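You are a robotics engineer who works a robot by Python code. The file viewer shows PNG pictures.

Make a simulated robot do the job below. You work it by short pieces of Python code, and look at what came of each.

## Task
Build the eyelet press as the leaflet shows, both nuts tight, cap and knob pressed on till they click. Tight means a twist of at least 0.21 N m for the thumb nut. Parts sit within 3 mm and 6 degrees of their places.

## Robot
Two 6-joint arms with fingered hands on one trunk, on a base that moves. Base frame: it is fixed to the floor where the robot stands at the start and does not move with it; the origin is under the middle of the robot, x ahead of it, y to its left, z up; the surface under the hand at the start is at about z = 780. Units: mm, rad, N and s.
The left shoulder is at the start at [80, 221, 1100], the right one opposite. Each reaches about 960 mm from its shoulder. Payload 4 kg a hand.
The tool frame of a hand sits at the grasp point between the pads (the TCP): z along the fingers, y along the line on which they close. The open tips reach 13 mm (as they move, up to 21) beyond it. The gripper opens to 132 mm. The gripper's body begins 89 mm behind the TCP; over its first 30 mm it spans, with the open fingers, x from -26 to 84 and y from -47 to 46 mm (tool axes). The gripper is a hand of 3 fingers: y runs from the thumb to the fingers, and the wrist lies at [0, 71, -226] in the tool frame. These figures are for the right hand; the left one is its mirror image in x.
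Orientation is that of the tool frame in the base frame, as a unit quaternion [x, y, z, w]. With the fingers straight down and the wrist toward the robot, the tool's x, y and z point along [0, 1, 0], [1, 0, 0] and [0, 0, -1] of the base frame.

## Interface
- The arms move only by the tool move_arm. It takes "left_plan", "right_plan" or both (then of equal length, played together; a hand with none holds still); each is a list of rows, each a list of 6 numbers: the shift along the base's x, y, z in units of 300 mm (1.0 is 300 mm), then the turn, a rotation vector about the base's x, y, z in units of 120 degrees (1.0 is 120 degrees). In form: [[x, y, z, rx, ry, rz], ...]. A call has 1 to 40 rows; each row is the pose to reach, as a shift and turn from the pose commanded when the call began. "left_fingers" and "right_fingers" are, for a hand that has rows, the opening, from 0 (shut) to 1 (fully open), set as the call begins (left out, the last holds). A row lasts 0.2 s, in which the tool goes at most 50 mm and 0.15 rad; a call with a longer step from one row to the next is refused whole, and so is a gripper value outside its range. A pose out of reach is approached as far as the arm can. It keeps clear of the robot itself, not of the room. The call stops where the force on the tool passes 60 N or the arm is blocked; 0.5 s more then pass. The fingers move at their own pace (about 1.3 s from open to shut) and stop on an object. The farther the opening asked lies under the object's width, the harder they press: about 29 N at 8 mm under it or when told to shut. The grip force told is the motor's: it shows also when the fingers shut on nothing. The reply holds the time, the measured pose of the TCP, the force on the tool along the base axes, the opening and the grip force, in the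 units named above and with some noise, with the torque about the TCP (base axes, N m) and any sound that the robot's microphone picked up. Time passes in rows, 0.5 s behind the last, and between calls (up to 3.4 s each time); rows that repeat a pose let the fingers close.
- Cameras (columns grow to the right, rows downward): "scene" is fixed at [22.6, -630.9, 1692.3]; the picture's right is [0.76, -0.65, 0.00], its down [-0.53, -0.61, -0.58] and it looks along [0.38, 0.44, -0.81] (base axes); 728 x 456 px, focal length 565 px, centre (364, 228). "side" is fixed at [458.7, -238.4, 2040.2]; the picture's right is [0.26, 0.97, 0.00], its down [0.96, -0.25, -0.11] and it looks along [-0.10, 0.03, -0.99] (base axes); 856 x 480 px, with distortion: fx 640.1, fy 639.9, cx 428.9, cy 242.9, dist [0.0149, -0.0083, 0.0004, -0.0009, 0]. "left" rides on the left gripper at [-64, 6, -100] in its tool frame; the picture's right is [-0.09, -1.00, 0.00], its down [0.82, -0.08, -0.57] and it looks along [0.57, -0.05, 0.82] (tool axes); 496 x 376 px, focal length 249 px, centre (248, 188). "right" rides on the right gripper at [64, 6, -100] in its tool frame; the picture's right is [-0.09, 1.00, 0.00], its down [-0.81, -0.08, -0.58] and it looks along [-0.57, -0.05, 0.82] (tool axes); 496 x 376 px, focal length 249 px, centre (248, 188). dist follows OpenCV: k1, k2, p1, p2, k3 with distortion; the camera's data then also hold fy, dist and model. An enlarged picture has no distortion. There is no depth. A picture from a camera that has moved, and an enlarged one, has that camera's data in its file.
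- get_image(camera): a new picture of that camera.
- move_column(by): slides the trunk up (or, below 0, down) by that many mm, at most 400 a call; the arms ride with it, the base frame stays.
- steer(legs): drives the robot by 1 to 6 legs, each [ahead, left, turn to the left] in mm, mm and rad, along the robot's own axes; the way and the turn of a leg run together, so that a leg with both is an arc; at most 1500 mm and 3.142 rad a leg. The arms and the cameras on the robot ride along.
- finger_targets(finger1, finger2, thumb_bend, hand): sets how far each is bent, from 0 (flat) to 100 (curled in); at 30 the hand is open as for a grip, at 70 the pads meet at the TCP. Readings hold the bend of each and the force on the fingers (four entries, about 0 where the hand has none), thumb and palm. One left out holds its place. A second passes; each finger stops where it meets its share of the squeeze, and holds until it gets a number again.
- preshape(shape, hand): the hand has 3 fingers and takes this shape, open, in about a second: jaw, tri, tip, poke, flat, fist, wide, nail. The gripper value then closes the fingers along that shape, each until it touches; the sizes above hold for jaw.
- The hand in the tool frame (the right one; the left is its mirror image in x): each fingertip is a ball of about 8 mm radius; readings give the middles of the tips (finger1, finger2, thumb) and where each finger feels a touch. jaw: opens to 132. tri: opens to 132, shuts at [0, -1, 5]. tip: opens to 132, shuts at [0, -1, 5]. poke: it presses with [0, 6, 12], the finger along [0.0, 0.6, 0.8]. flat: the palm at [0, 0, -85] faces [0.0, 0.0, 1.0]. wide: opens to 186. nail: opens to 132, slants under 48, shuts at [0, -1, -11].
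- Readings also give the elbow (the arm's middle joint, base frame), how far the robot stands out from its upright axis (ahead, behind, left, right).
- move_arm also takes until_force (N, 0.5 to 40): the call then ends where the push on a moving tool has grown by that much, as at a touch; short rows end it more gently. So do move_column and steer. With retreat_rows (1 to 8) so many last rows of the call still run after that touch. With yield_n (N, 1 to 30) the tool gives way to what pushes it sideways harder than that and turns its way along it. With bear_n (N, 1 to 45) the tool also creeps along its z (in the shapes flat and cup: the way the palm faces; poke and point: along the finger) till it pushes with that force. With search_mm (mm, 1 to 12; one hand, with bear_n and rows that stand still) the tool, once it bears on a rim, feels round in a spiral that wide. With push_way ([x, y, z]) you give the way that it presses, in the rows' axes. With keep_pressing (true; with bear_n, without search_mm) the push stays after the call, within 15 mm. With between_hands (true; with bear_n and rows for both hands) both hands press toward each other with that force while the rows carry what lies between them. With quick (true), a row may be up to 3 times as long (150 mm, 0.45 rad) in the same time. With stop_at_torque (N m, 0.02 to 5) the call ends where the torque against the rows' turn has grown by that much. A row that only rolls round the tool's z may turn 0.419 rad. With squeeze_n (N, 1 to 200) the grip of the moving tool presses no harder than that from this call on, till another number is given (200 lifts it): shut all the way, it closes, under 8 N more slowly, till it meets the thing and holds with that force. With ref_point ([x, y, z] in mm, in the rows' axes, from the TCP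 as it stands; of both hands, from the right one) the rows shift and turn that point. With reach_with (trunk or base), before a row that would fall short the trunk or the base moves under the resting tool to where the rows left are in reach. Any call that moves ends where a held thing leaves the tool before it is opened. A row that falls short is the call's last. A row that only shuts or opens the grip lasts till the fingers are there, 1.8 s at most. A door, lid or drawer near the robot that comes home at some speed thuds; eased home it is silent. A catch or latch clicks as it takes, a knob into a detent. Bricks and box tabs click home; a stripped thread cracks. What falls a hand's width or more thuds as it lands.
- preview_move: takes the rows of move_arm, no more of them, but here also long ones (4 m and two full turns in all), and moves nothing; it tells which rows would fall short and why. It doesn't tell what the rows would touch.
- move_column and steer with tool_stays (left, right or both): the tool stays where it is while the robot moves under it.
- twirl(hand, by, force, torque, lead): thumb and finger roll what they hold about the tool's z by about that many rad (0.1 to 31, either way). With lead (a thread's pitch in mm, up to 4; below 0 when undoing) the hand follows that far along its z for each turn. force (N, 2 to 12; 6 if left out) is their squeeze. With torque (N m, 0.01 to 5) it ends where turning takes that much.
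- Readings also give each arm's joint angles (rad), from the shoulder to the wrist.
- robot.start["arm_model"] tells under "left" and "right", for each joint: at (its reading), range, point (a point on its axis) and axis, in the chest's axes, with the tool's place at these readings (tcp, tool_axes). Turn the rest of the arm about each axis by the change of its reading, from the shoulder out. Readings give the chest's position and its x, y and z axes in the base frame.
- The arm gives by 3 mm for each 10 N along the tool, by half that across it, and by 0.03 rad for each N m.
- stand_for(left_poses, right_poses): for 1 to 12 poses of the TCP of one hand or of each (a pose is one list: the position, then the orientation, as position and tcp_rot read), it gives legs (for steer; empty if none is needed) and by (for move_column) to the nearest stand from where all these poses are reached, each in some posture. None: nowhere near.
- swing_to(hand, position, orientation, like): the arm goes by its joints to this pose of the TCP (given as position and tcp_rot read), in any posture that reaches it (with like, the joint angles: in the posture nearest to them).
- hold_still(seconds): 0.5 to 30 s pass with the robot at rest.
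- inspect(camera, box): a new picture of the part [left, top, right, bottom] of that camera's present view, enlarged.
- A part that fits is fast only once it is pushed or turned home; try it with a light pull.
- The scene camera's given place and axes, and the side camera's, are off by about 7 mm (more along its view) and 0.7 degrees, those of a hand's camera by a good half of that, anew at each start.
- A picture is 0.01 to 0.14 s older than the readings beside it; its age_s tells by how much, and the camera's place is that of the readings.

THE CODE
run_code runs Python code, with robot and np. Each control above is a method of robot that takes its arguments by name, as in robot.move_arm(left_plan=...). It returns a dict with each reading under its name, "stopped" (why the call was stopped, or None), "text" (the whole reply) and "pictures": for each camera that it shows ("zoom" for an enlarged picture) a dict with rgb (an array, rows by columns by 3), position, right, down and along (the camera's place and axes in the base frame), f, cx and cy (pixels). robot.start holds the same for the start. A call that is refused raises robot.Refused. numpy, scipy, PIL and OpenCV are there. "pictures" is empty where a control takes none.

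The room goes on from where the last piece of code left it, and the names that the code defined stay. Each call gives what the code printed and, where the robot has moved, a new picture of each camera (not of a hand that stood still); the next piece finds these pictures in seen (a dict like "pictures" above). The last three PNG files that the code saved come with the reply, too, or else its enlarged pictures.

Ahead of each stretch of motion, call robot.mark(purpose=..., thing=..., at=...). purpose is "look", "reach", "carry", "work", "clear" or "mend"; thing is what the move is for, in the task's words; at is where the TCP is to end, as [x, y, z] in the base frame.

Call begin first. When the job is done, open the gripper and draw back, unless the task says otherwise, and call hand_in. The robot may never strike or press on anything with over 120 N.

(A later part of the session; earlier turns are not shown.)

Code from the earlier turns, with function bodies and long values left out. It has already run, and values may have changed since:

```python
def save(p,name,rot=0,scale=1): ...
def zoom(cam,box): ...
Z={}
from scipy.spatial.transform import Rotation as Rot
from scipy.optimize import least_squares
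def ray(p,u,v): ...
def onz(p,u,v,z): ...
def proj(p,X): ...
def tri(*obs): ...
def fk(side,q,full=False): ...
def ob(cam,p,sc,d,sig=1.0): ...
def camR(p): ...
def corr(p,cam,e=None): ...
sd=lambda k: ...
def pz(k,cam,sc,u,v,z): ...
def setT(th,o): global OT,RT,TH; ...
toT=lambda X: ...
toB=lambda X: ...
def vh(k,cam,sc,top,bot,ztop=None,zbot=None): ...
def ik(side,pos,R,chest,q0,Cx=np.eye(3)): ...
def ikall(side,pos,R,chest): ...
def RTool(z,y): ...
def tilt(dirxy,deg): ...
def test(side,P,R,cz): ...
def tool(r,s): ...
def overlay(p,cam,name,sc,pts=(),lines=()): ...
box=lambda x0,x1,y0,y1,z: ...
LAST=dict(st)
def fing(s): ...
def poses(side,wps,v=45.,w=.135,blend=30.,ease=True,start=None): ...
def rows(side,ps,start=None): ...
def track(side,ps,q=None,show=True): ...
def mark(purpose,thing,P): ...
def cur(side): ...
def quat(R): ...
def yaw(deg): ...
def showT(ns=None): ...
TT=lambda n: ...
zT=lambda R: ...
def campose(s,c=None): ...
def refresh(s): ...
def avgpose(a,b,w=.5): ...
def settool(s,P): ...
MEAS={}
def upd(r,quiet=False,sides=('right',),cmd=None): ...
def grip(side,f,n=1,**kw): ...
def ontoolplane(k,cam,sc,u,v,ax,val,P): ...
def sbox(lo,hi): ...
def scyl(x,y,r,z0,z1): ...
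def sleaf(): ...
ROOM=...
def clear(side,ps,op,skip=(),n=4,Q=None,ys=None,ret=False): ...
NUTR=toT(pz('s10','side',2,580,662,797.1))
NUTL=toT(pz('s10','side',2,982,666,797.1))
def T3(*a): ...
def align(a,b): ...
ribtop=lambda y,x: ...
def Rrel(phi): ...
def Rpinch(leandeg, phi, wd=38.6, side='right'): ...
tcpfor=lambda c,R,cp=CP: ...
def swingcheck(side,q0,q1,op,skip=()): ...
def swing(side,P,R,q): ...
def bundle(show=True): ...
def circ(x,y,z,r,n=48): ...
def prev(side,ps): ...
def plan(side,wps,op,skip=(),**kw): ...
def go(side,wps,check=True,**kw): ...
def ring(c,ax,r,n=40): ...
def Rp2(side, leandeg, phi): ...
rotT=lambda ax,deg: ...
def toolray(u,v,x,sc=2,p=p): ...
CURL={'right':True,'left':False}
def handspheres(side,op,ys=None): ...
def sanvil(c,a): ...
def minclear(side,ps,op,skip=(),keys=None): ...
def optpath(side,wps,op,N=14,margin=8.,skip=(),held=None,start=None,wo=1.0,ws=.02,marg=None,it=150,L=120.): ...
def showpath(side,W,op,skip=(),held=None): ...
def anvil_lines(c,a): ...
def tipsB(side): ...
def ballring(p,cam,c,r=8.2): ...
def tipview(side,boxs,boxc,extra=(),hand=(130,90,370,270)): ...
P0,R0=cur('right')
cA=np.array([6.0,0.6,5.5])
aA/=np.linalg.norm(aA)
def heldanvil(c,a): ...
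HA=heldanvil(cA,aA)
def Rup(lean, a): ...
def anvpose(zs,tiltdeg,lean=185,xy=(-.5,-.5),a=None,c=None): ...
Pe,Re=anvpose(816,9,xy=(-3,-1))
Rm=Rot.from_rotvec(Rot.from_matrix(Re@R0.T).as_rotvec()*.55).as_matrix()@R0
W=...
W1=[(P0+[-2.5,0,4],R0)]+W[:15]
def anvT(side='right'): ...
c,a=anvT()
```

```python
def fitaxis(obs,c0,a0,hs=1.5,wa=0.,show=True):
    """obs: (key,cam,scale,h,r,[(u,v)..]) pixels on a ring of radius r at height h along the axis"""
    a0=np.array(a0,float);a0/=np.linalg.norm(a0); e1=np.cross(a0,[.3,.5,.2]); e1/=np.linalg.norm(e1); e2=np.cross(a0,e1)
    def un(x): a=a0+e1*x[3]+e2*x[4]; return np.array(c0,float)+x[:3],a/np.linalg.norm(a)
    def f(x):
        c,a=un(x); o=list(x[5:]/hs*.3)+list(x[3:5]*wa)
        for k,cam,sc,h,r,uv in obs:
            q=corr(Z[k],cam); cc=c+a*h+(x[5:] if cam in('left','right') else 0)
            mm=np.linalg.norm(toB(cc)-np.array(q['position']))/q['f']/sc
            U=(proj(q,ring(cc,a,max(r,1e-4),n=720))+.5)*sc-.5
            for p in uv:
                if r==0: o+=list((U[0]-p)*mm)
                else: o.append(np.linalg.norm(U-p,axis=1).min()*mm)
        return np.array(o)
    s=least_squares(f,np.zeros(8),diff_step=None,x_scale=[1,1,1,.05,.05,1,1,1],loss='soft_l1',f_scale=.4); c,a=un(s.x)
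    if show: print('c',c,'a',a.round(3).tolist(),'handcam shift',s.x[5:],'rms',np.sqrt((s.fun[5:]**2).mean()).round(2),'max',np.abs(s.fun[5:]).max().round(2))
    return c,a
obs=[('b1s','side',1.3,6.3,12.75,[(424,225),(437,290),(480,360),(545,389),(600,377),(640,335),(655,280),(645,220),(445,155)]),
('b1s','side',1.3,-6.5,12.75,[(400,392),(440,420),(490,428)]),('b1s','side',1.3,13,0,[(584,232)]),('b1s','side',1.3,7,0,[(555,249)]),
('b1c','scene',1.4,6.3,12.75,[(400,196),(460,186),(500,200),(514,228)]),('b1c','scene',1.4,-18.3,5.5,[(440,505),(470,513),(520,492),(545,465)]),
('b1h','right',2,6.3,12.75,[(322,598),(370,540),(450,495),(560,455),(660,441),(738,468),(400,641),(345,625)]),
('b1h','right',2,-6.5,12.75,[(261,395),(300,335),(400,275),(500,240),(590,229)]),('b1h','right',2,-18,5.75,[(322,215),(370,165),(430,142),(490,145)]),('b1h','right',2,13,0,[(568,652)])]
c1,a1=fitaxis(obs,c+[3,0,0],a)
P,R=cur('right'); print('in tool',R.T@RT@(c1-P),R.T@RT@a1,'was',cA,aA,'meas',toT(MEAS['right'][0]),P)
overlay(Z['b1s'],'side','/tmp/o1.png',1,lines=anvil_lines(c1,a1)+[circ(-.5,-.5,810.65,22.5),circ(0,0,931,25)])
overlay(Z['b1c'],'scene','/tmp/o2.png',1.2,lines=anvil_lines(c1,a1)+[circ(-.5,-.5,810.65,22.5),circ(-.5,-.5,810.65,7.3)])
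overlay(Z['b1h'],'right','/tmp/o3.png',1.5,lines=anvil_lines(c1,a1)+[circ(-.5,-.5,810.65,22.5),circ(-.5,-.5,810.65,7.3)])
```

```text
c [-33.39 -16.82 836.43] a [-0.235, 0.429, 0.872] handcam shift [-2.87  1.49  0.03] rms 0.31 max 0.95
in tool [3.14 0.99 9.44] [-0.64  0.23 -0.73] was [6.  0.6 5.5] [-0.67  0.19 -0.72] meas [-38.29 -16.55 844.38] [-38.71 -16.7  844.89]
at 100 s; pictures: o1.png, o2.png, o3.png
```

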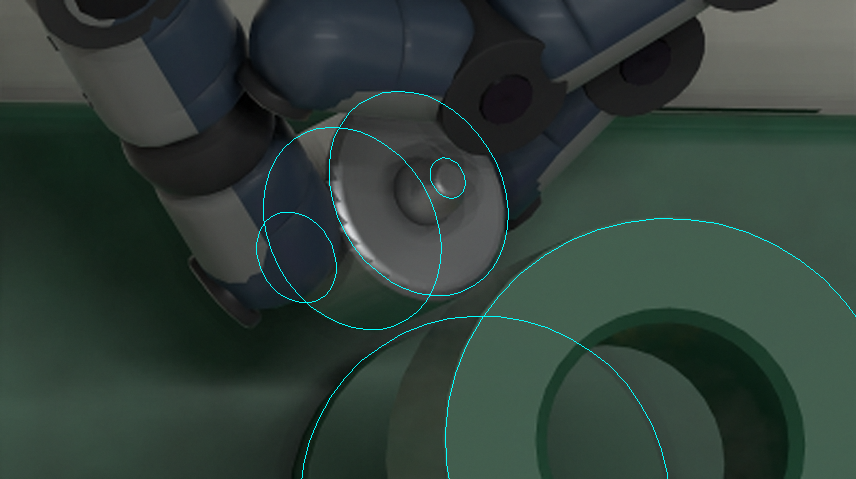

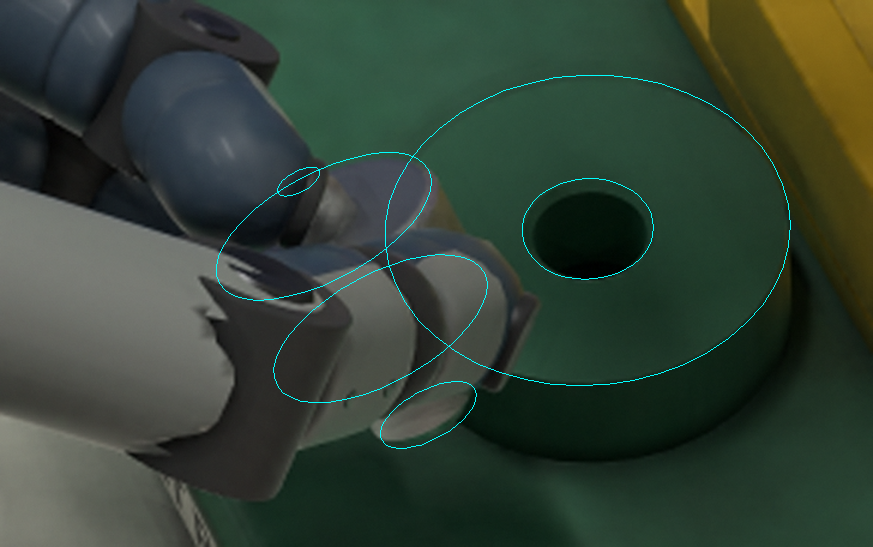

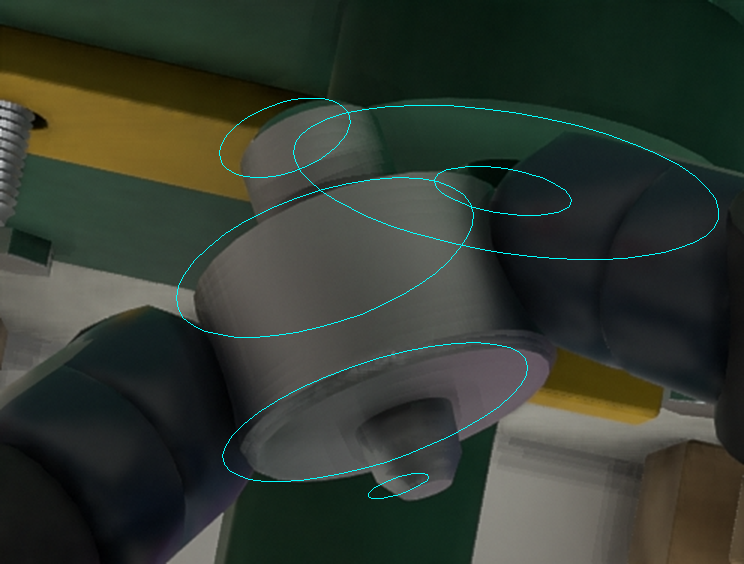

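```python
cA=R.T@RT@(c1-P); aA=R.T@RT@a1; HA=heldanvil(cA,aA)
showpath('right',[anvpose(*x) for x in[(814.5,5),(811,4),(808,2),(805,0),(802,0)]],22)
Pe,Re=anvpose(814.5,5)
Pm,Rm=anvpose(817,8,xy=(-14,-8)); Rm=Rot.from_rotvec(Rot.from_matrix(Re@R.T).as_rotvec()*.7).as_matrix()@R; Pm=tcpfor([-13,-9,817.5],Rm,cA-aA*19)
wp=[(Pm,Rm),(Pe,Re)]; ps=poses('right',wp,v=10,w=.08,blend=6); showpath('right',[(toT(p),R_) for p,R_ in ps],22,held=HA)
```

```text
[ -7.2  -3.1 841.7] [ 0.74  0.06 -0.67] [0.15 0.96 0.25] [(0.1, 'head', 'f2c'), (11.9, 'boss', 'nail'), (21.1, 'rib', 'nail')]
[ -6.7  -3.1 838.3] [ 0.73  0.06 -0.68] [0.15 0.96 0.25] [(2.0, 'head', 'f2c'), (8.5, 'boss', 'nail'), (20.4, 'rib', 'nail')]
[ -5.8  -3.  835.5] [ 0.7   0.06 -0.71] [0.16 0.96 0.24] [(0.8, 'head', 'f2c'), (5.6, 'boss', 'nail'), (19.7, 'plate', 'nail')]
[ -4.8  -2.9 832.7] [ 0.68  0.06 -0.73] [0.17 0.96 0.23] [(0.5, 'head', 'f2c'), (2.7, 'boss', 'nail'), (16.8, 'plate', 'nail')]
[ -4.8  -2.9 829.7] [ 0.68  0.06 -0.73] [0.17 0.96 0.23] [(-0.3, 'boss', 'nail'), (2.8, 'head', 'f2c'), (13.8, 'plate', 'nail')]
[-37.3 -16.  844.9] [ 0.78 -0.01 -0.63] [-0.17  0.96 -0.22] [(13.7, 'boss', 'held'), (21.3, 'plate', 'nail'), (24.2, 'head', 'f2c')]
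[-34.5 -14.7 844.8] [ 0.77  0.   -0.63] [-0.14  0.98 -0.17] [(11.3, 'boss', 'held'), (21.8, 'plate', 'held'), (22.1, 'head', 'f2c')]
[-31.4 -13.3 844.8] [ 0.77  0.01 -0.64] [-0.1   0.99 -0.11] [(9.0, 'boss', 'held'), (19.8, 'head', 'f2c'), (21.5, 'plate', 'held')]
[-28.2 -11.8 844.8] [ 0.76  0.02 -0.65] [-0.06  1.   -0.05] [(7.4, 'boss', 'held'), (17.1, 'head', 'f2c'), (21.1, 'plate', 'held')]
[-25.1 -10.4 844.7] [ 0.76  0.02 -0.65] [-0.02  1.    0.01] [(6.8, 'boss', 'held'), (14.3, 'head', 'f2c'), (20.9, 'plate', 'held')]
[-22.   -8.9 844.7] [ 0.75  0.03 -0.66] [0.02 1.   0.07] [(6.6, 'boss', 'held'), (11.1, 'head', 'f2c'), (20.7, 'plate', 'held')]
[-17.9  -7.2 844.1] [ 0.75  0.04 -0.66] [0.06 0.99 0.13] [(6.0, 'boss', 'held'), (7.6, 'head', 'f2c'), (20.1, 'plate', 'held')]
[-12.8  -5.3 843. ] [ 0.74  0.05 -0.67] [0.1  0.98 0.19] [(4.3, 'head', 'f2c'), (4.8, 'boss', 'held'), (18.9, 'plate', 'held')]
[ -9.1  -3.8 842.1] [ 0.74  0.06 -0.67] [0.13 0.96 0.23] [(1.4, 'head', 'f2c'), (4.0, 'boss', 'held'), (17.3, 'rib', 'held')]
[ -7.2  -3.1 841.7] [ 0.74  0.06 -0.67] [0.15 0.96 0.25] [(0.1, 'head', 'f2c'), (3.6, 'boss', 'held'), (15.5, 'rib', 'held')]
at 100 s; pictures: none, as the robot has not moved
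```

```python
showpath('right',[anvpose(*x) for x in[(814.3,9),(811,7),(808,5.5),(805,4),(803,3)]],22)
Pe,Re=anvpose(814.3,9)
Rm=Rot.from_rotvec(Rot.from_matrix(Re@R.T).as_rotvec()*.7).as_matrix()@R; Pm=tcpfor([-13,-9,817],Rm,cA-aA*19)
r=go('right',[(Pm,Rm),(Pe,Re)],v=9,w=.08,blend=6); fing('right')
c,a=anvT(); print(c,a,c-19*a)
tipview('right',(510,250,570,295),(295,160,345,195),anvil_lines(c,a)+[circ(-.5,-.5,810.65,7.3)],hand=(200,80,310,180))
```

```text
[ -9.1  -3.3 840.9] [ 0.78  0.07 -0.62] [0.13 0.95 0.27] [(4.0, 'head', 'f2c'), (11.5, 'boss', 'nail'), (22.1, 'rib', 'nail')]
[ -8.2  -3.2 837.9] [ 0.76  0.07 -0.64] [0.14 0.96 0.26] [(4.7, 'head', 'f2c'), (8.3, 'boss', 'nail'), (21.2, 'rib', 'nail')]
[ -7.5  -3.1 835.1] [ 0.75  0.07 -0.66] [0.14 0.96 0.26] [(5.1, 'head', 'f2c'), (5.4, 'boss', 'nail'), (19.5, 'plate', 'nail')]
[ -6.7  -3.1 832.3] [ 0.73  0.06 -0.68] [0.15 0.96 0.25] [(2.5, 'boss', 'nail'), (4.9, 'head', 'f2c'), (16.6, 'plate', 'nail')]
[ -6.3  -3.  830.4] [ 0.72  0.06 -0.69] [0.16 0.96 0.25] [(0.6, 'boss', 'nail'), (5.1, 'head', 'f2c'), (14.7, 'plate', 'nail')]
t 102.5 stopped: None
right T [ -9.12  -3.68 839.82] z [0.786, 0.066, -0.615] y [0.131, 0.954, 0.27] F [-0.22  0.04 -0.7 ] M [ 0.   -0.01  0.01] open 21.8 grip 11.6 q [-0.95 -0.01  1.35 -0.77 -1.77  0.25]
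  > right_touch: [[10.4, 14.6, 6.6], -, [1.7, -10.8, 5.2]]
  > right joints allow a turn about the tool's z of: [2.618, -3.142]
right bend [63.0, 92.0, 67.0] ff [11.4, 0.1, 0.0, 0.2, 11.5, 0.0] tips [[12.1, 18.6, 6.9], [-12.3, -19.2, -28.8], [0.3, -17.5, 4.2]]
[ -3.46  -0.91 832.68] [-0.16 -0.01  0.99] [ -0.49  -0.66 813.91]
at 102 s; pictures: scene, right, side, vs.png, vc.png, vh.png
```

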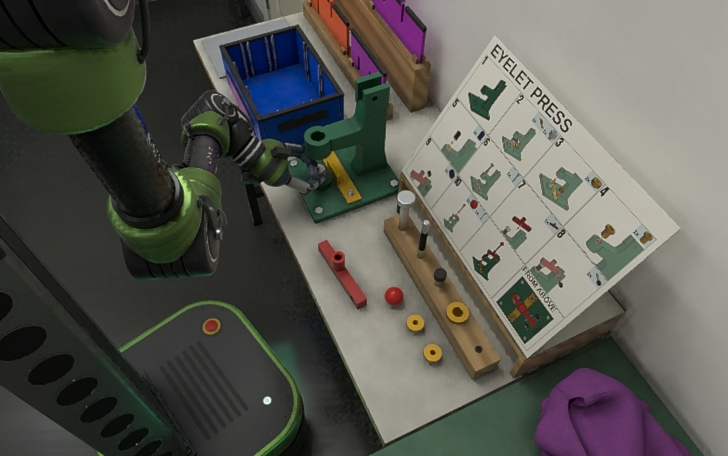

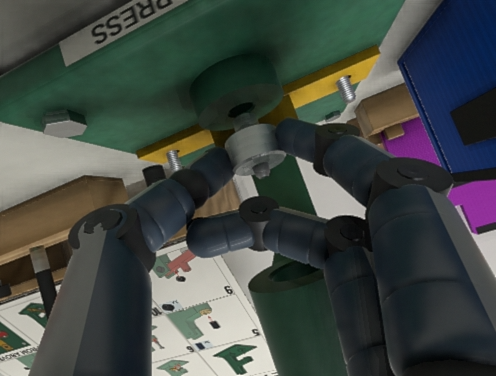

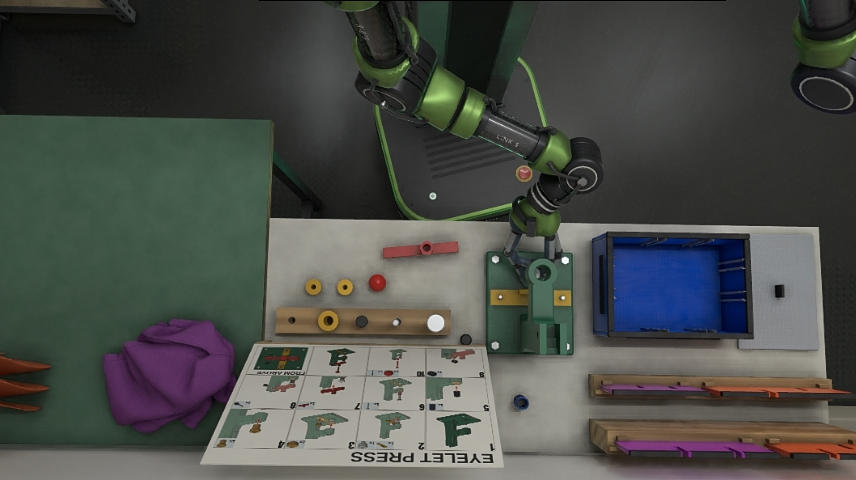

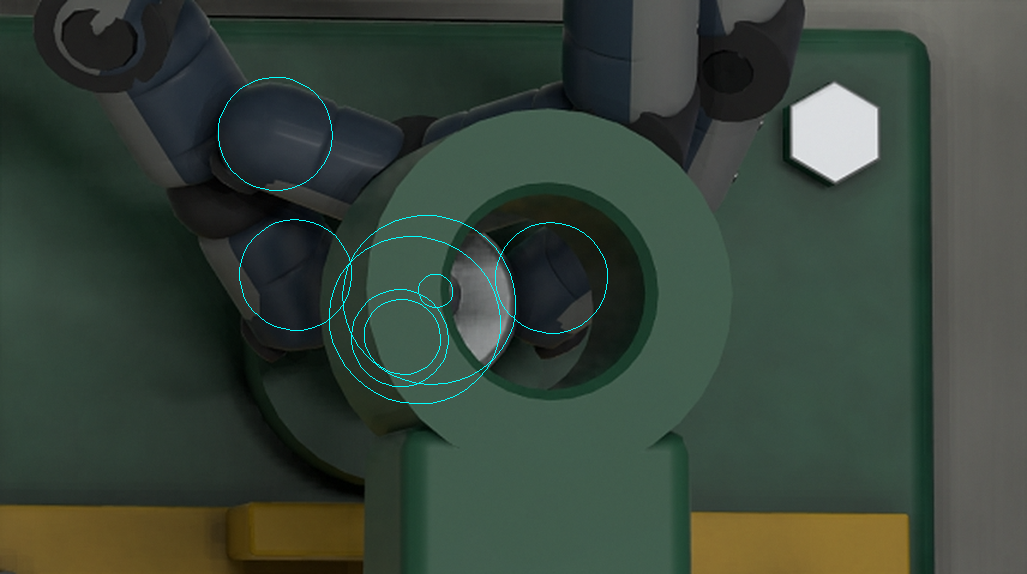

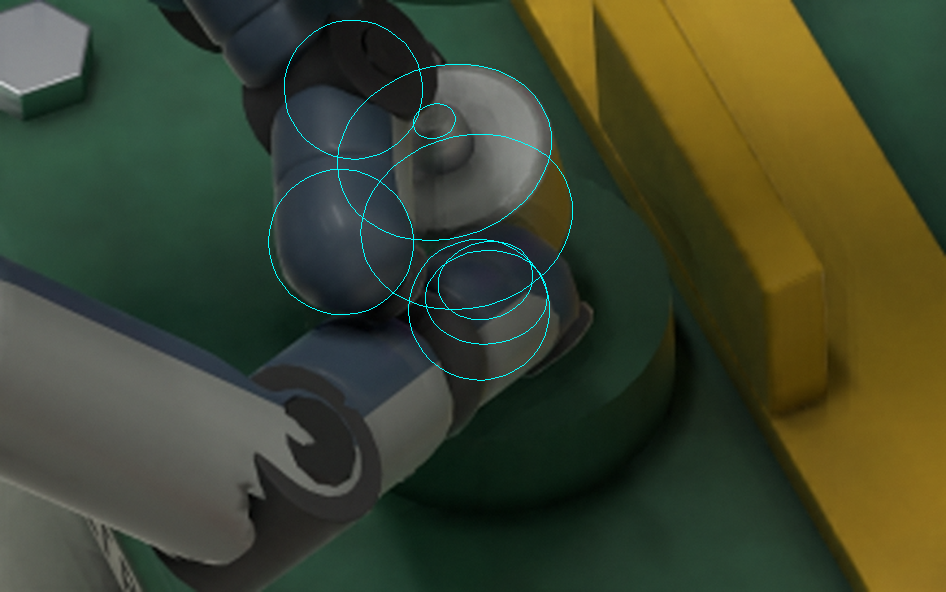

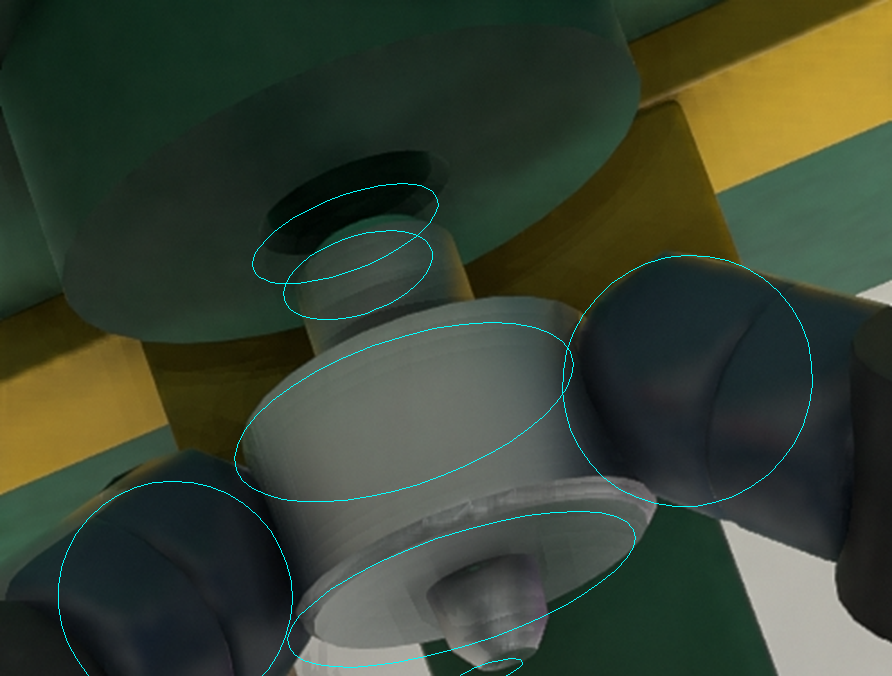

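```python
r=go('right',[anvpose(811,7),anvpose(808,5),anvpose(805,3),anvpose(803,2)],v=2.5,w=.04,blend=1,until_force=3.5); fing('right')
c,a=anvT(); print(c,a,c-19*a)
tipview('right',None,(295,160,345,195),anvil_lines(c,a)+[circ(-.5,-.5,810.65,7.3)],hand=(200,80,310,180))
```

```text
t 104.1 stopped: None
right T [ -5.57  -1.96 829.29] z [0.706, 0.059, -0.706] y [0.162, 0.957, 0.242] F [ 1.11 -1.77 -0.2 ] M [ 0.01 -0.02  0.02] open 21.8 grip 11.6 q [-0.9   0.01  1.35 -0.69 -1.77  0.13]
  > right_touch: [[10.2, 12.9, 7.0], -, [2.4, -11.0, 5.4]]
  > right joints allow a turn about the tool's z of: [2.793, -2.967]
right bend [63.0, 92.0, 67.0] ff [11.2, 0.0, 0.1, 0.0, 12.2, 0.0] tips [[12.1, 18.6, 6.9], [-12.3, -19.2, -28.8], [0.3, -17.5, 4.2]]
[ -1.07  -0.21 821.57] [-0.04 -0.    1.  ] [ -0.4   -0.15 802.58]
at 104 s; pictures: scene, right, side, vc.png, vh.png
```

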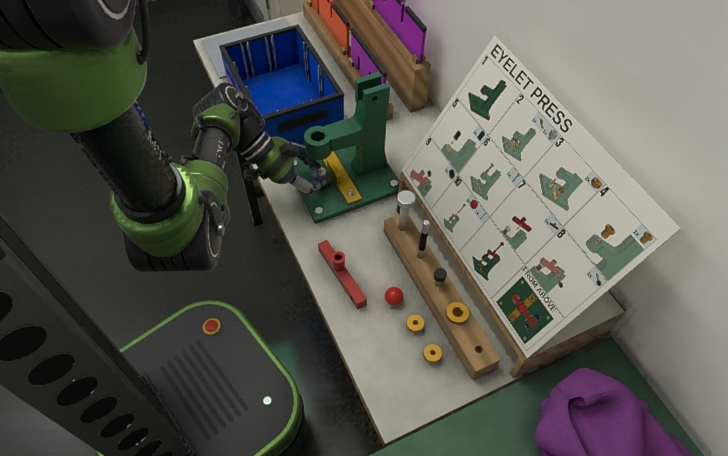

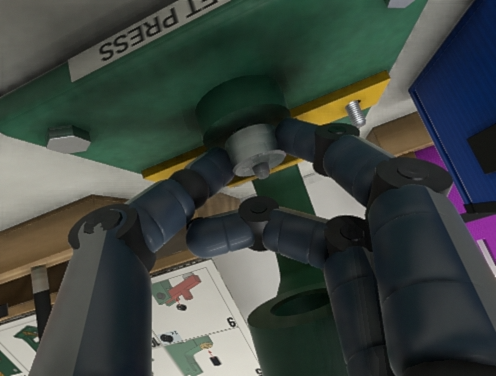

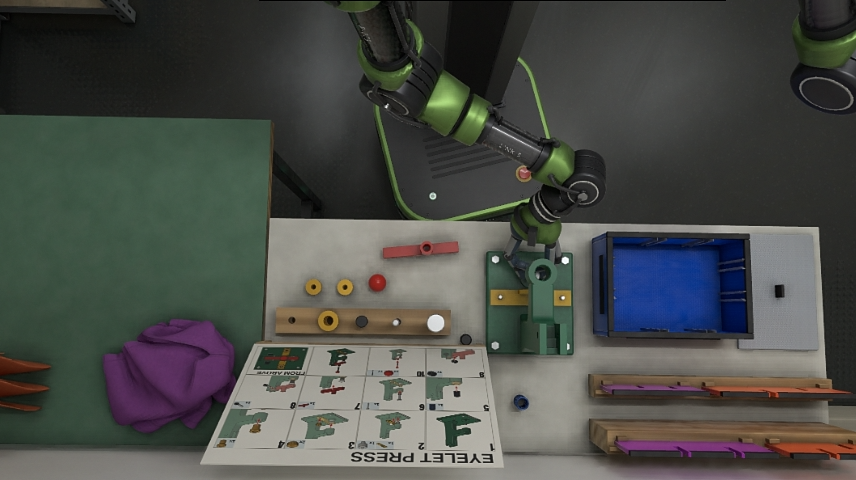

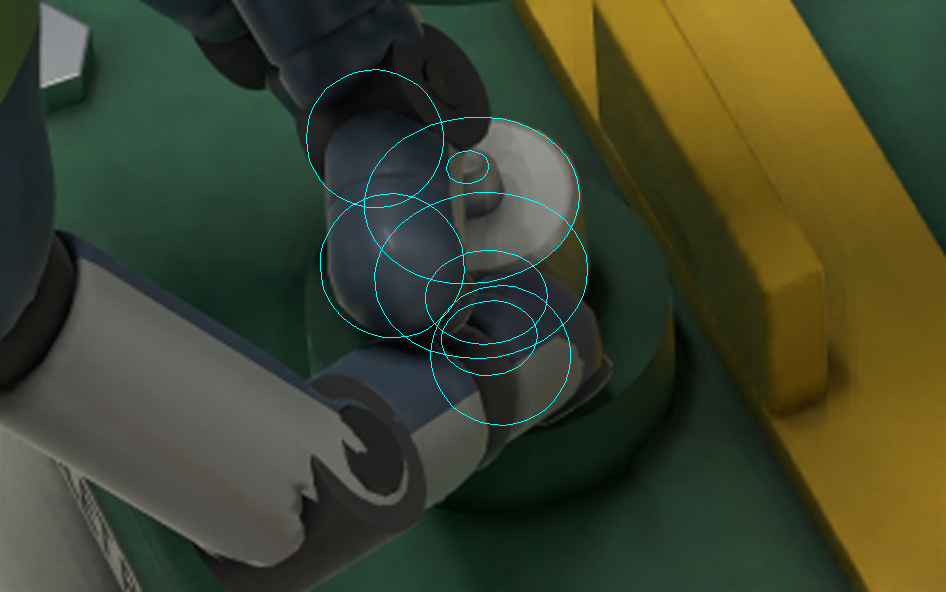

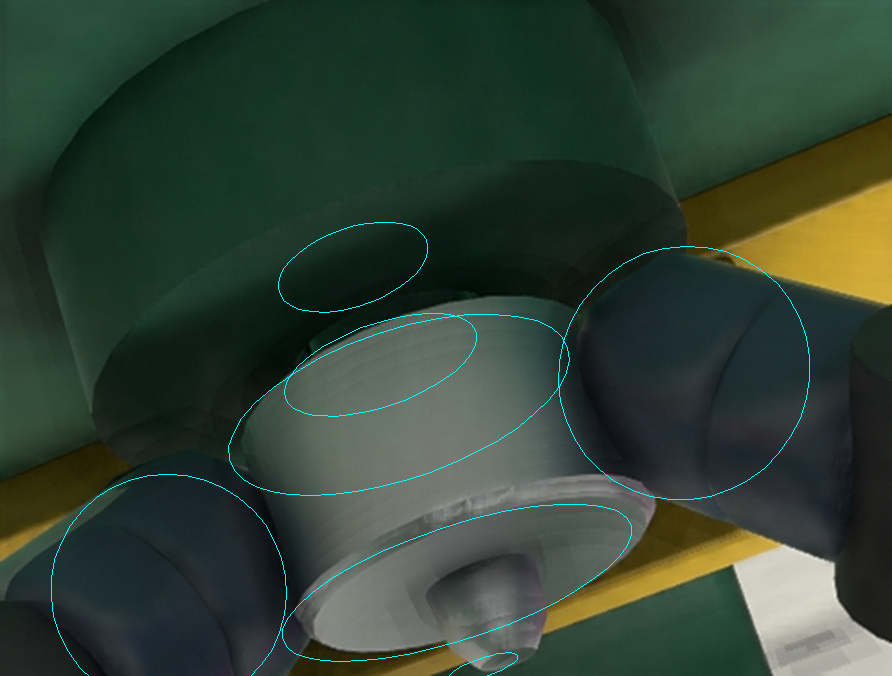

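```python
r=go('right',[anvpose(800.5,1,xy=(-.4,-.6))],v=1.5,w=.03,blend=1,until_force=2.5)
mark('clear','anvil',(-60,-20,860))
r=upd(robot.finger_targets(hand='right',finger1=58,thumb_bend=58)); fing('right')
tipview('right',None,(295,160,345,195),anvil_lines([-.5,-.5,817.65],[0,0,1]),hand=(200,80,310,180))
```

```text
t 105.4 stopped: stopped in row 2 (right hand): the force on the tool changed by as much as was asked; the commanded pose now lies on the row's line, as far along as the tool got
right T [ -3.64  -2.06 828.76] z [0.697, 0.058, -0.715] y [0.164, 0.958, 0.237] F [ 0.2  -0.36  0.6 ] M [ 0.03 -0.02  0.02] open 22.9 grip 8.0 q [-0.89  0.02  1.35 -0.69 -1.77  0.12]
  > right_touch: [[10.0, 12.2, 4.3], -, [1.8, -11.9, 3.5]]
  > right joints allow a turn about the tool's z of: [2.793, -2.967]
  > stopped in row 2 (right hand): the force on the tool changed by as much as was asked; the commanded pose now lies on the row's line, as far along as the tool got
t 106.5 stopped: None
right T [ -4.23  -2.83 828.05] z [0.699, 0.061, -0.712] y [0.165, 0.956, 0.244] F [-0.47  0.18 -0.2 ] M [0.02 0.03 0.  ] open 47.1 grip 0.1 q [-0.89  0.01  1.35 -0.69 -1.77  0.13]
  > right_mean force: [0.09, -0.21, -0.26]
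right bend [57.0, 92.0, 57.0] ff [0.0, 0.0, 0.0, 0.0, 0.0, 0.0] tips [[11.7, 29.2, 5.6], [-12.3, -19.2, -28.8], [0.7, -30.8, 3.8]]
at 106 s; pictures: scene, right, side, vc.png, vh.png
```

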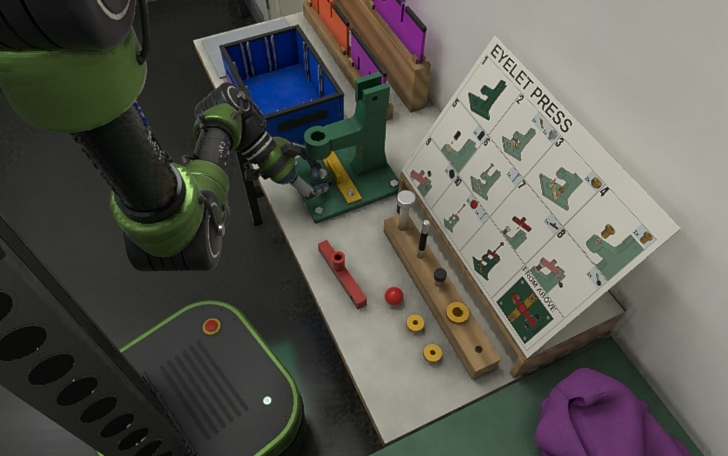

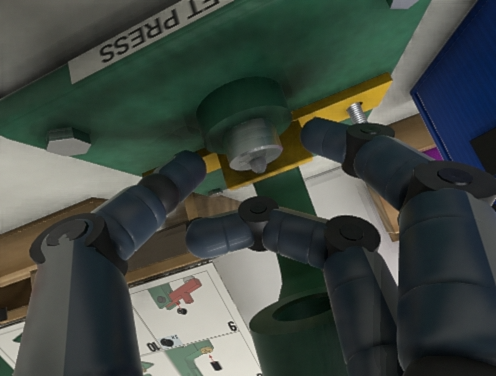

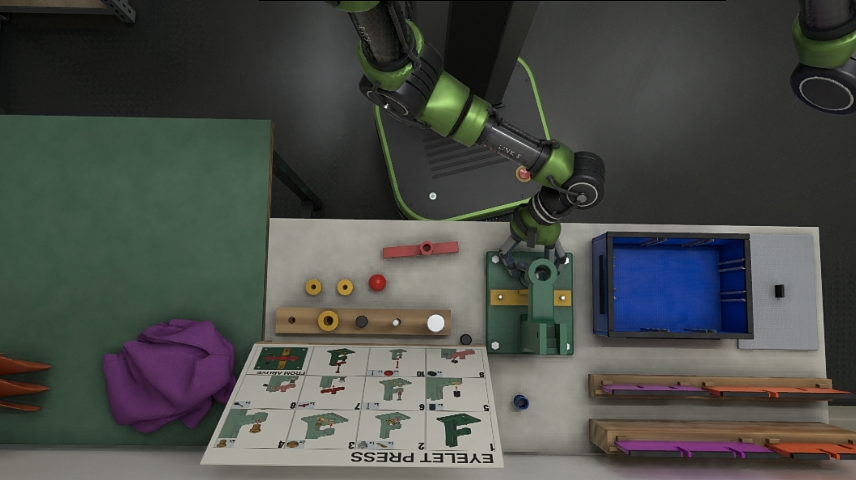

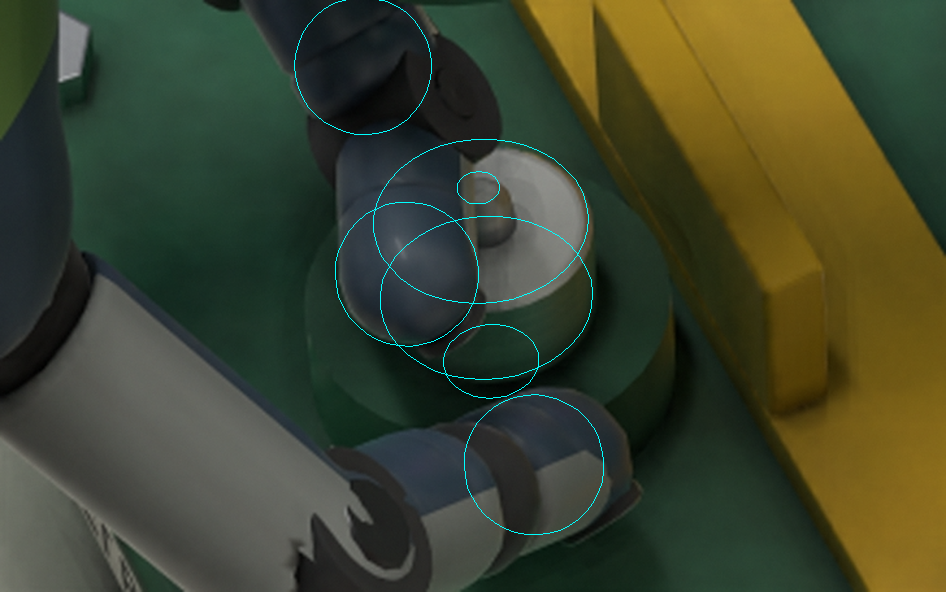

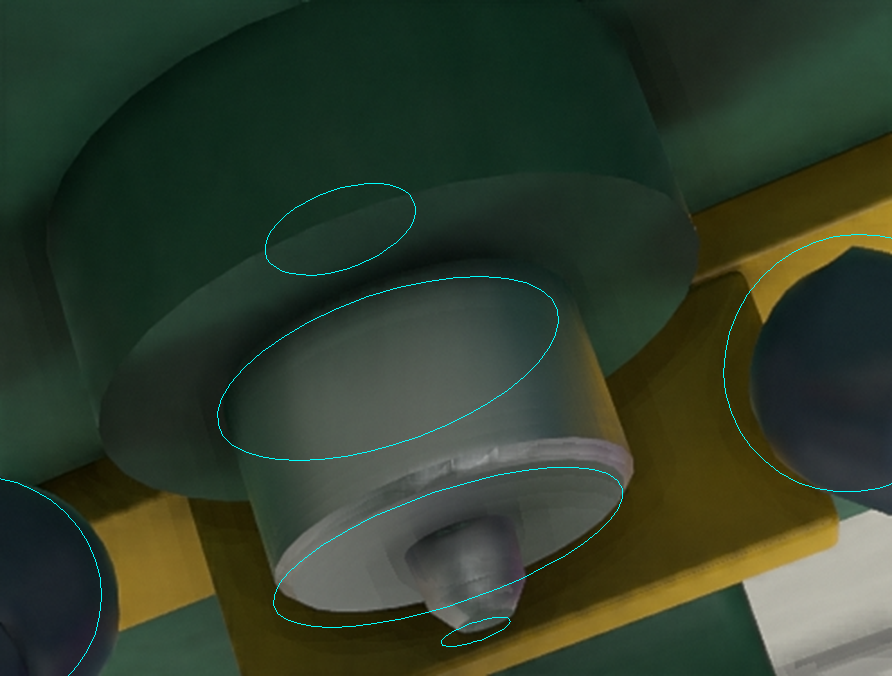

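```python
ROOM['anvil']=sanvil([-.5,-.5,817.65],[0,0,1])
CURL['right']=False
def Ry(deg,z=(0,0,-1)): return RTool(z,[np.cos(np.radians(deg)),np.sin(np.radians(deg)),0])
ch=np.array(LAST['chest position']); print(ch,NUTR,NUTL)
def opts(side,P,R,op,skip=(),cz=None):
    c=ch.copy() if cz is None else np.r_[ch[:2],cz]
    qs=ikall(side,toB(P),R,c); o=clear(side,[(toB(P),R)],op,skip,ret=True)[:3]
    return [q[[0,1,3,4,5,6]].round(2).tolist() for q in qs],[(k,v[0],v[1]) for k,v in o]
for y in(0,30,60,90,120,150): print('pick',y,*opts('right',(27.4,-420.6,797.5),Ry(y),42,('table','nutR')))
for y in range(110,251,10): print('stud',y,*opts('right',(39.7,-60.4,818),Ry(y),36,('fence','plate','studR')))
```

```text
[   3.7    2.4 1489. ] [  27.4  -420.62  797.1 ] [  26.85 -359.57  797.1 ]
pick 0 [] [('rack', -12.2, 'f1'), ('bush', 0.8, 'f1'), ('nutL', 34.1, 'f1tip')]
pick 30 [[0.51, 0.09, 1.31, -0.49, -1.9, -0.81], [0.51, 0.09, 1.31, 2.65, 1.9, 2.33]] [('rack', -12.3, 'f2'), ('bush', 0.4, 'f2'), ('nutL', 17.9, 'f1tip')]
pick 60 [[0.46, 0.0, 1.41, -0.66, -1.66, -1.22], [0.46, 0.0, 1.41, 2.48, 1.66, 1.92]] [('rack', -2.9, 'f2'), ('bush', 1.8, 'f2'), ('nutL', 3.9, 'f1tip')]
pick 90 [[0.46, -0.1, 1.52, -0.71, -1.33, -1.62], [0.46, -0.1, 1.52, 2.43, 1.33, 1.53]] [('nutL', 5.7, 'f1tip'), ('rack', 16.6, 'f2'), ('bush', 23.3, 'f2')]
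pick 120 [[0.51, -0.18, 1.6, -0.6, -0.98, -2.11], [0.51, -0.18, 1.6, 2.55, 0.98, 1.03]] [('nutL', 3.6, 'f2tip'), ('rack', 6.3, 'th'), ('bush', 45.5, 'f2')]
pick 150 [[0.62, -0.23, 1.64, -0.17, -0.73, -2.88]] [('rack', -9.0, 'th'), ('nutL', 17.3, 'f2tip'), ('bush', 32.7, 'th')]
stud 110 [[-0.48, 0.16, 1.28, -0.64, -1.72, -1.18], [-0.48, 0.16, 1.28, 2.5, 1.72, 1.96]] [('arm', -5.7, 'f2'), ('rib', -2.2, 'f2'), ('head', -0.3, 'f1')]
stud 120 [[-0.49, 0.13, 1.32, -0.68, -1.63, -1.31], [-0.49, 0.13, 1.32, 2.47, 1.63, 1.83]] [('rib', -8.3, 'f2tip'), ('arm', -5.1, 'f2'), ('head', 0.3, 'palm')]
stud 130 [[-0.5, 0.09, 1.36, -0.7, -1.53, -1.45], [-0.49, 0.09, 1.37, 2.44, 1.53, 1.69]] [('rib', -8.2, 'f2tip'), ('arm', -3.5, 'f2'), ('head', 0.5, 'palm')]
stud 140 [[-0.49, 0.06, 1.41, -0.7, -1.42, -1.59], [-0.49, 0.06, 1.41, 2.44, 1.42, 1.55]] [('rib', -3.8, 'f2tip'), ('arm', -3.0, 'blk'), ('head', -0.5, 'f2')]
stud 150 [[-0.49, 0.02, 1.45, -0.69, -1.31, -1.73], [-0.49, 0.02, 1.45, 2.45, 1.31, 1.41]] [('arm', -5.5, 'blk'), ('head', 0.3, 'f2'), ('rib', 2.0, 'f2tip')]
stud 160 [[-0.48, -0.01, 1.48, -0.66, -1.19, -1.89], [-0.48, -0.01, 1.48, 2.48, 1.19, 1.25]] [('arm', -6.9, 'blk'), ('head', 3.0, 'f2'), ('rib', 7.1, 'f2tip')]
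stud 170 [[-0.46, -0.04, 1.51, -0.61, -1.08, -2.06], [-0.46, -0.04, 1.51, 2.54, 1.08, 1.08]] [('arm', -7.3, 'blk'), ('head', 7.5, 'f2'), ('rib', 11.9, 'f2tip')]
stud 180 [[-0.43, -0.06, 1.54, -0.52, -0.98, -2.25], [-0.43, -0.06, 1.54, 2.62, 0.98, 0.89]] [('arm', -6.7, 'blk'), ('head', 3.8, 'blk'), ('rib', 16.9, 'f2tip')]
stud 190 [[-0.4, -0.08, 1.56, -0.41, -0.89, -2.48], [-0.4, -0.08, 1.56, 2.73, 0.89, 0.66]] [('arm', -5.0, 'blk'), ('head', 0.3, 'blk'), ('col', 14.8, 'palm')]
stud 200 [[-0.37, -0.09, 1.57, -0.25, -0.82, -2.74]] [('arm', -2.3, 'blk'), ('head', -1.3, 'blk'), ('col', 12.2, 'th')]
stud 210 [] [('head', -0.7, 'blk'), ('arm', 1.4, 'blk'), ('col', 4.8, 'th')]
stud 220 [[-0.3, -0.1, 1.57, 0.12, -0.79, 2.96]] [('col', -1.8, 'th'), ('arm', 1.0, 'palm'), ('head', 2.0, 'blk')]
stud 230 [[-0.26, -0.09, 1.57, -2.85, 0.83, -0.47], [-0.26, -0.09, 1.57, 0.29, -0.83, 2.68]] [('col', -3.3, 'th'), ('arm', -1.4, 'palm'), ('head', 6.3, 'blk')]
stud 240 [[-0.23, -0.07, 1.55, -2.7, 0.91, -0.72], [-0.23, -0.07, 1.55, 0.44, -0.91, 2.42]] [('arm', -3.4, 'palm'), ('col', 2.2, 'th'), ('foot', 11.2, 'th')]
stud 250 [[-0.2, -0.05, 1.53, -2.6, 1.0, -0.94], [-0.2, -0.06, 1.53, 0.55, -1.0, 2.21]] [('arm', -4.9, 'palm'), ('rib', 9.5, 'thtip'), ('col', 9.6, 'th')]
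at 106 s; pictures: none, as the robot has not moved
```

```python
P0,R0=tool(LAST,'right')
def toolbox(side,lo,hi):
    P0,R0=tool(LAST,side); C=np.array([[x,y,z] for x in(lo[0],hi[0]) for y in(lo[1],hi[1]) for z in(lo[2],hi[2])],float)@R0.T+P0
    return [C[[i,j]] for i in range(8) for j in range(i+1,8) if bin(i^j).count('1')==1]
L=toolbox('right',(-26,-47,-119),(26,46,-89))
Z['h1s']=zoom('side',(480,170,620,275)); overlay(Z['h1s'],'side','/tmp/o1.png',1.4,lines=L)
Z['h1c']=zoom('scene',(190,80,350,200)); overlay(Z['h1c'],'scene','/tmp/o2.png',1.5,lines=L)
```

```text
at 106 s; pictures: o1.png, o2.png
```

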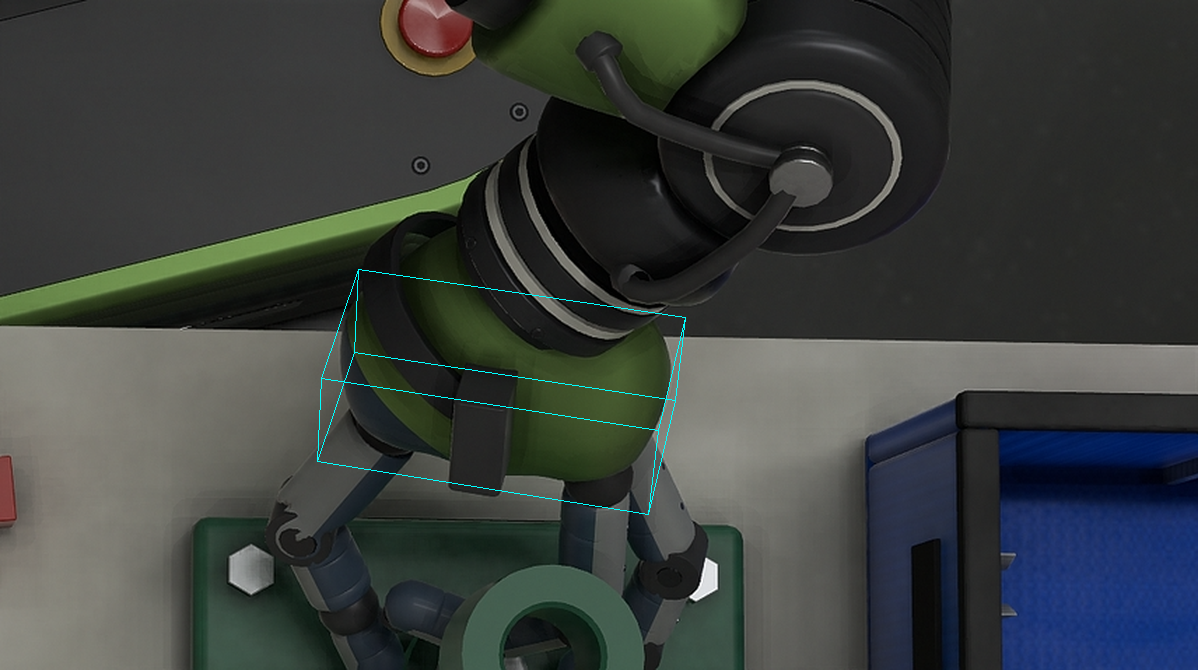

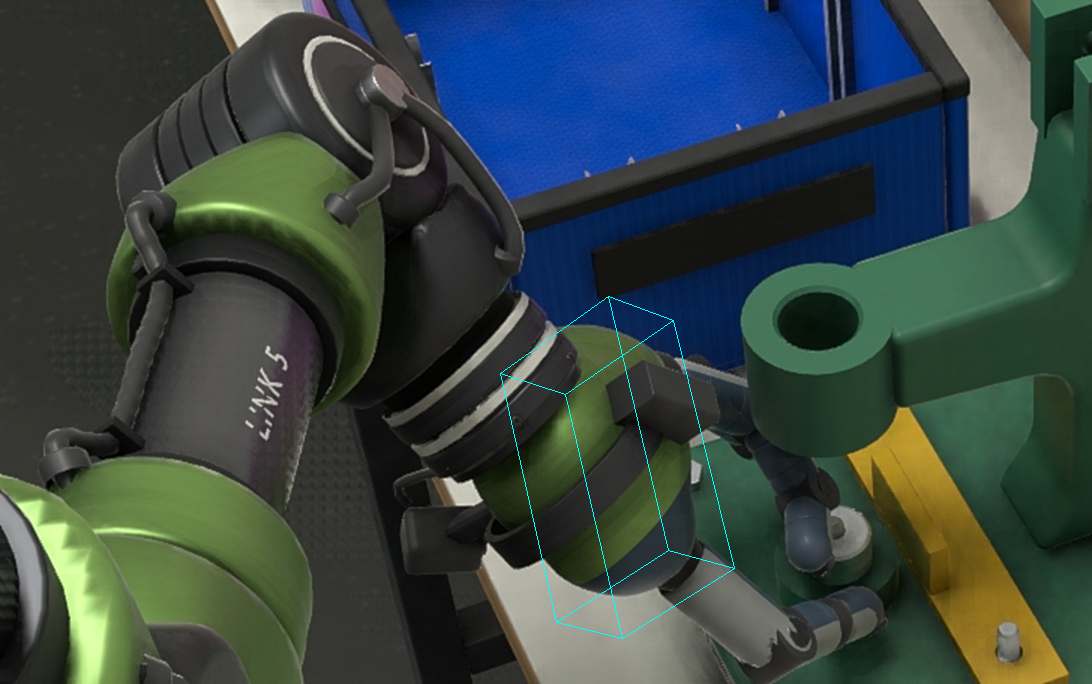

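```python
Z['h2s']=zoom('side',(515,215,560,255)); save(Z['h2s'],'/tmp/o1.png',scale=1.2)
Z['h2c']=zoom('scene',(265,132,310,165)); save(Z['h2c'],'/tmp/o2.png',scale=1.4)
```

```text
at 106 s; pictures: o1.png, o2.png
```

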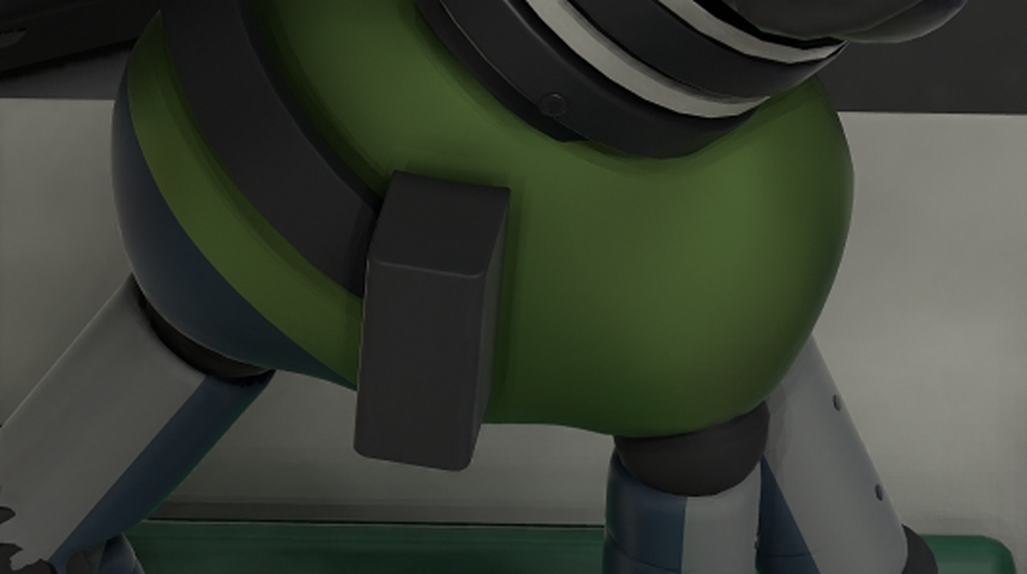

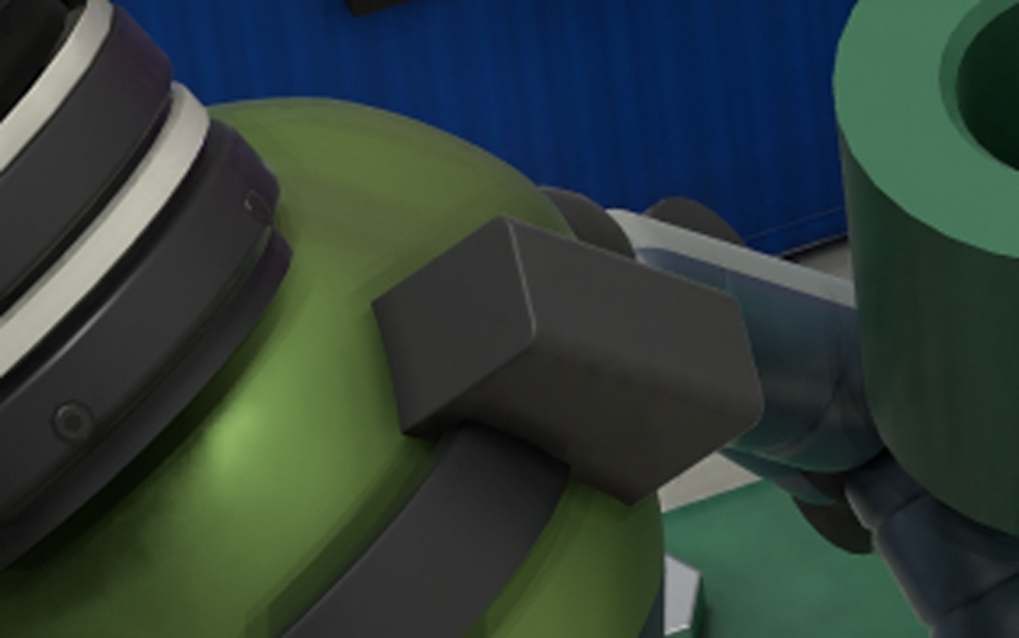

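```python
for s_,c_ in[((370,262),(535,335)),((484,274),(508,217)),((354,453),(763,417)),((468,470),(737,296)),((394,170),(403,433)),((510,187),(373,302))]:
    X,e=T3(('h2s','side',1.2,*s_),('h2c','scene',1.4,*c_)); print(R0.T@(toB(X)-P0),e)
```

```text
[ -46.83   -6.3  -134.15] [0.15 0.15]
[ -45.92    7.   -133.61] [0.4 0.4]
[ -46.47   -6.72 -103.84] [0.05 0.05]
[ -45.94    6.98 -103.11] [0.43 0.43]
[ -28.7    -6.82 -134.03] [0.07 0.07]
[ -28.69    7.22 -134.01] [0.16 0.16]
at 106 s; pictures: none, as the robot has not moved
```

```python
_handspheres1=handspheres
def handspheres(side,op,ys=None):
    P,r,nm=_handspheres1(side,op,ys); m=1 if side=='right' else -1
    k=[i for i in range(len(nm)) if nm[i]!='blk']; B=[[m*-42.5,y,z] for y in(-3.5,3.5) for z in(-107,-118,-130)]
    return np.vstack([P[k],B]),np.r_[r[k],[4.3]*6],[nm[i] for i in k]+['blk']*6
def Rn(ydeg,t=4,side='right'):
    m=1 if side=='right' else -1
    return Ry(ydeg)@Rot.from_rotvec([0,-m*np.radians(t),0]).as_matrix()
print(zT(Rn(180)))
for y in range(140,211,10): print('stud',y,*opts('right',(39.7,-60.4,817),Rn(y),36,('fence','plate','studR')))
CURL['right']=True
P,R=cur('right'); Rn1=Rn(98)
wp=[(P+[-45,-5,12],R),((-75,-110,890),Rot.from_rotvec(Rot.from_matrix(Rn1@R.T).as_rotvec()*.5).as_matrix()@R),((-10,-340,885),Rn1),((27.4,-420.6,862),Rn1)]
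ps=plan('right',wp,45,v=45,blend=35)
```

```text
[ 0.    0.07 -1.  ]
stud 140 [[-0.49, 0.01, 1.45, -0.7, -1.37, -1.55], [-0.49, 0.01, 1.45, 2.44, 1.37, 1.59]] [('rib', -3.2, 'f2tip'), ('head', 1.0, 'f2'), ('arm', 3.3, 'f2')]
stud 150 [[-0.48, -0.02, 1.49, -0.68, -1.25, -1.7], [-0.48, -0.02, 1.49, 2.46, 1.25, 1.44]] [('rib', 2.1, 'f2tip'), ('head', 3.1, 'f2'), ('arm', 4.6, 'blk')]
stud 160 [[-0.46, -0.04, 1.52, -0.64, -1.13, -1.86], [-0.46, -0.04, 1.52, 2.5, 1.13, 1.28]] [('arm', 2.6, 'blk'), ('rib', 6.8, 'f2tip'), ('head', 6.9, 'f2')]
stud 170 [[-0.43, -0.07, 1.54, -0.57, -1.02, -2.05], [-0.43, -0.07, 1.54, 2.57, 1.02, 1.09]] [('arm', 1.6, 'blk'), ('rib', 11.6, 'f2tip'), ('head', 12.0, 'f2')]
stud 180 [[-0.4, -0.09, 1.56, -0.46, -0.92, -2.27], [-0.4, -0.09, 1.56, 2.68, 0.92, 0.87]] [('arm', 1.7, 'blk'), ('head', 15.0, 'blk'), ('rib', 16.6, 'f2tip')]
stud 190 [[-0.36, -0.1, 1.57, -0.32, -0.84, -2.52], [-0.36, -0.1, 1.57, 2.82, 0.84, 0.62]] [('arm', 1.6, 'blk'), ('head', 10.9, 'blk'), ('table', 18.9, 'nail')]
stud 200 [[-0.33, -0.1, 1.57, -0.15, -0.79, -2.8]] [('arm', 2.6, 'blk'), ('head', 8.5, 'blk'), ('col', 15.0, 'th')]
stud 210 [] [('arm', 4.6, 'blk'), ('col', 7.3, 'th'), ('head', 7.9, 'blk')]
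13 rows, max err 0.0 qmin [-0.97 -0.39  1.39 -0.7  -1.97 -1.82] qmax [ 0.48 -0.01  2.02 -0.63 -1.32  0.15] qend [ 0.48 -0.19  1.79 -0.65 -1.32 -1.82] max dq 0.23
clear: [('head', (12.8, 'f2c', 0)), ('plate', (14.4, 'nail', 0)), ('boss', (14.5, 'thtip', 0)), ('anvil', (15.9, 'f1tip', 0)), ('bolt', (23.7, 'th', 0)), ('table', (29.6, 'nail', 0))]
preview: every row is in reach
at 106 s; pictures: scene, side
```

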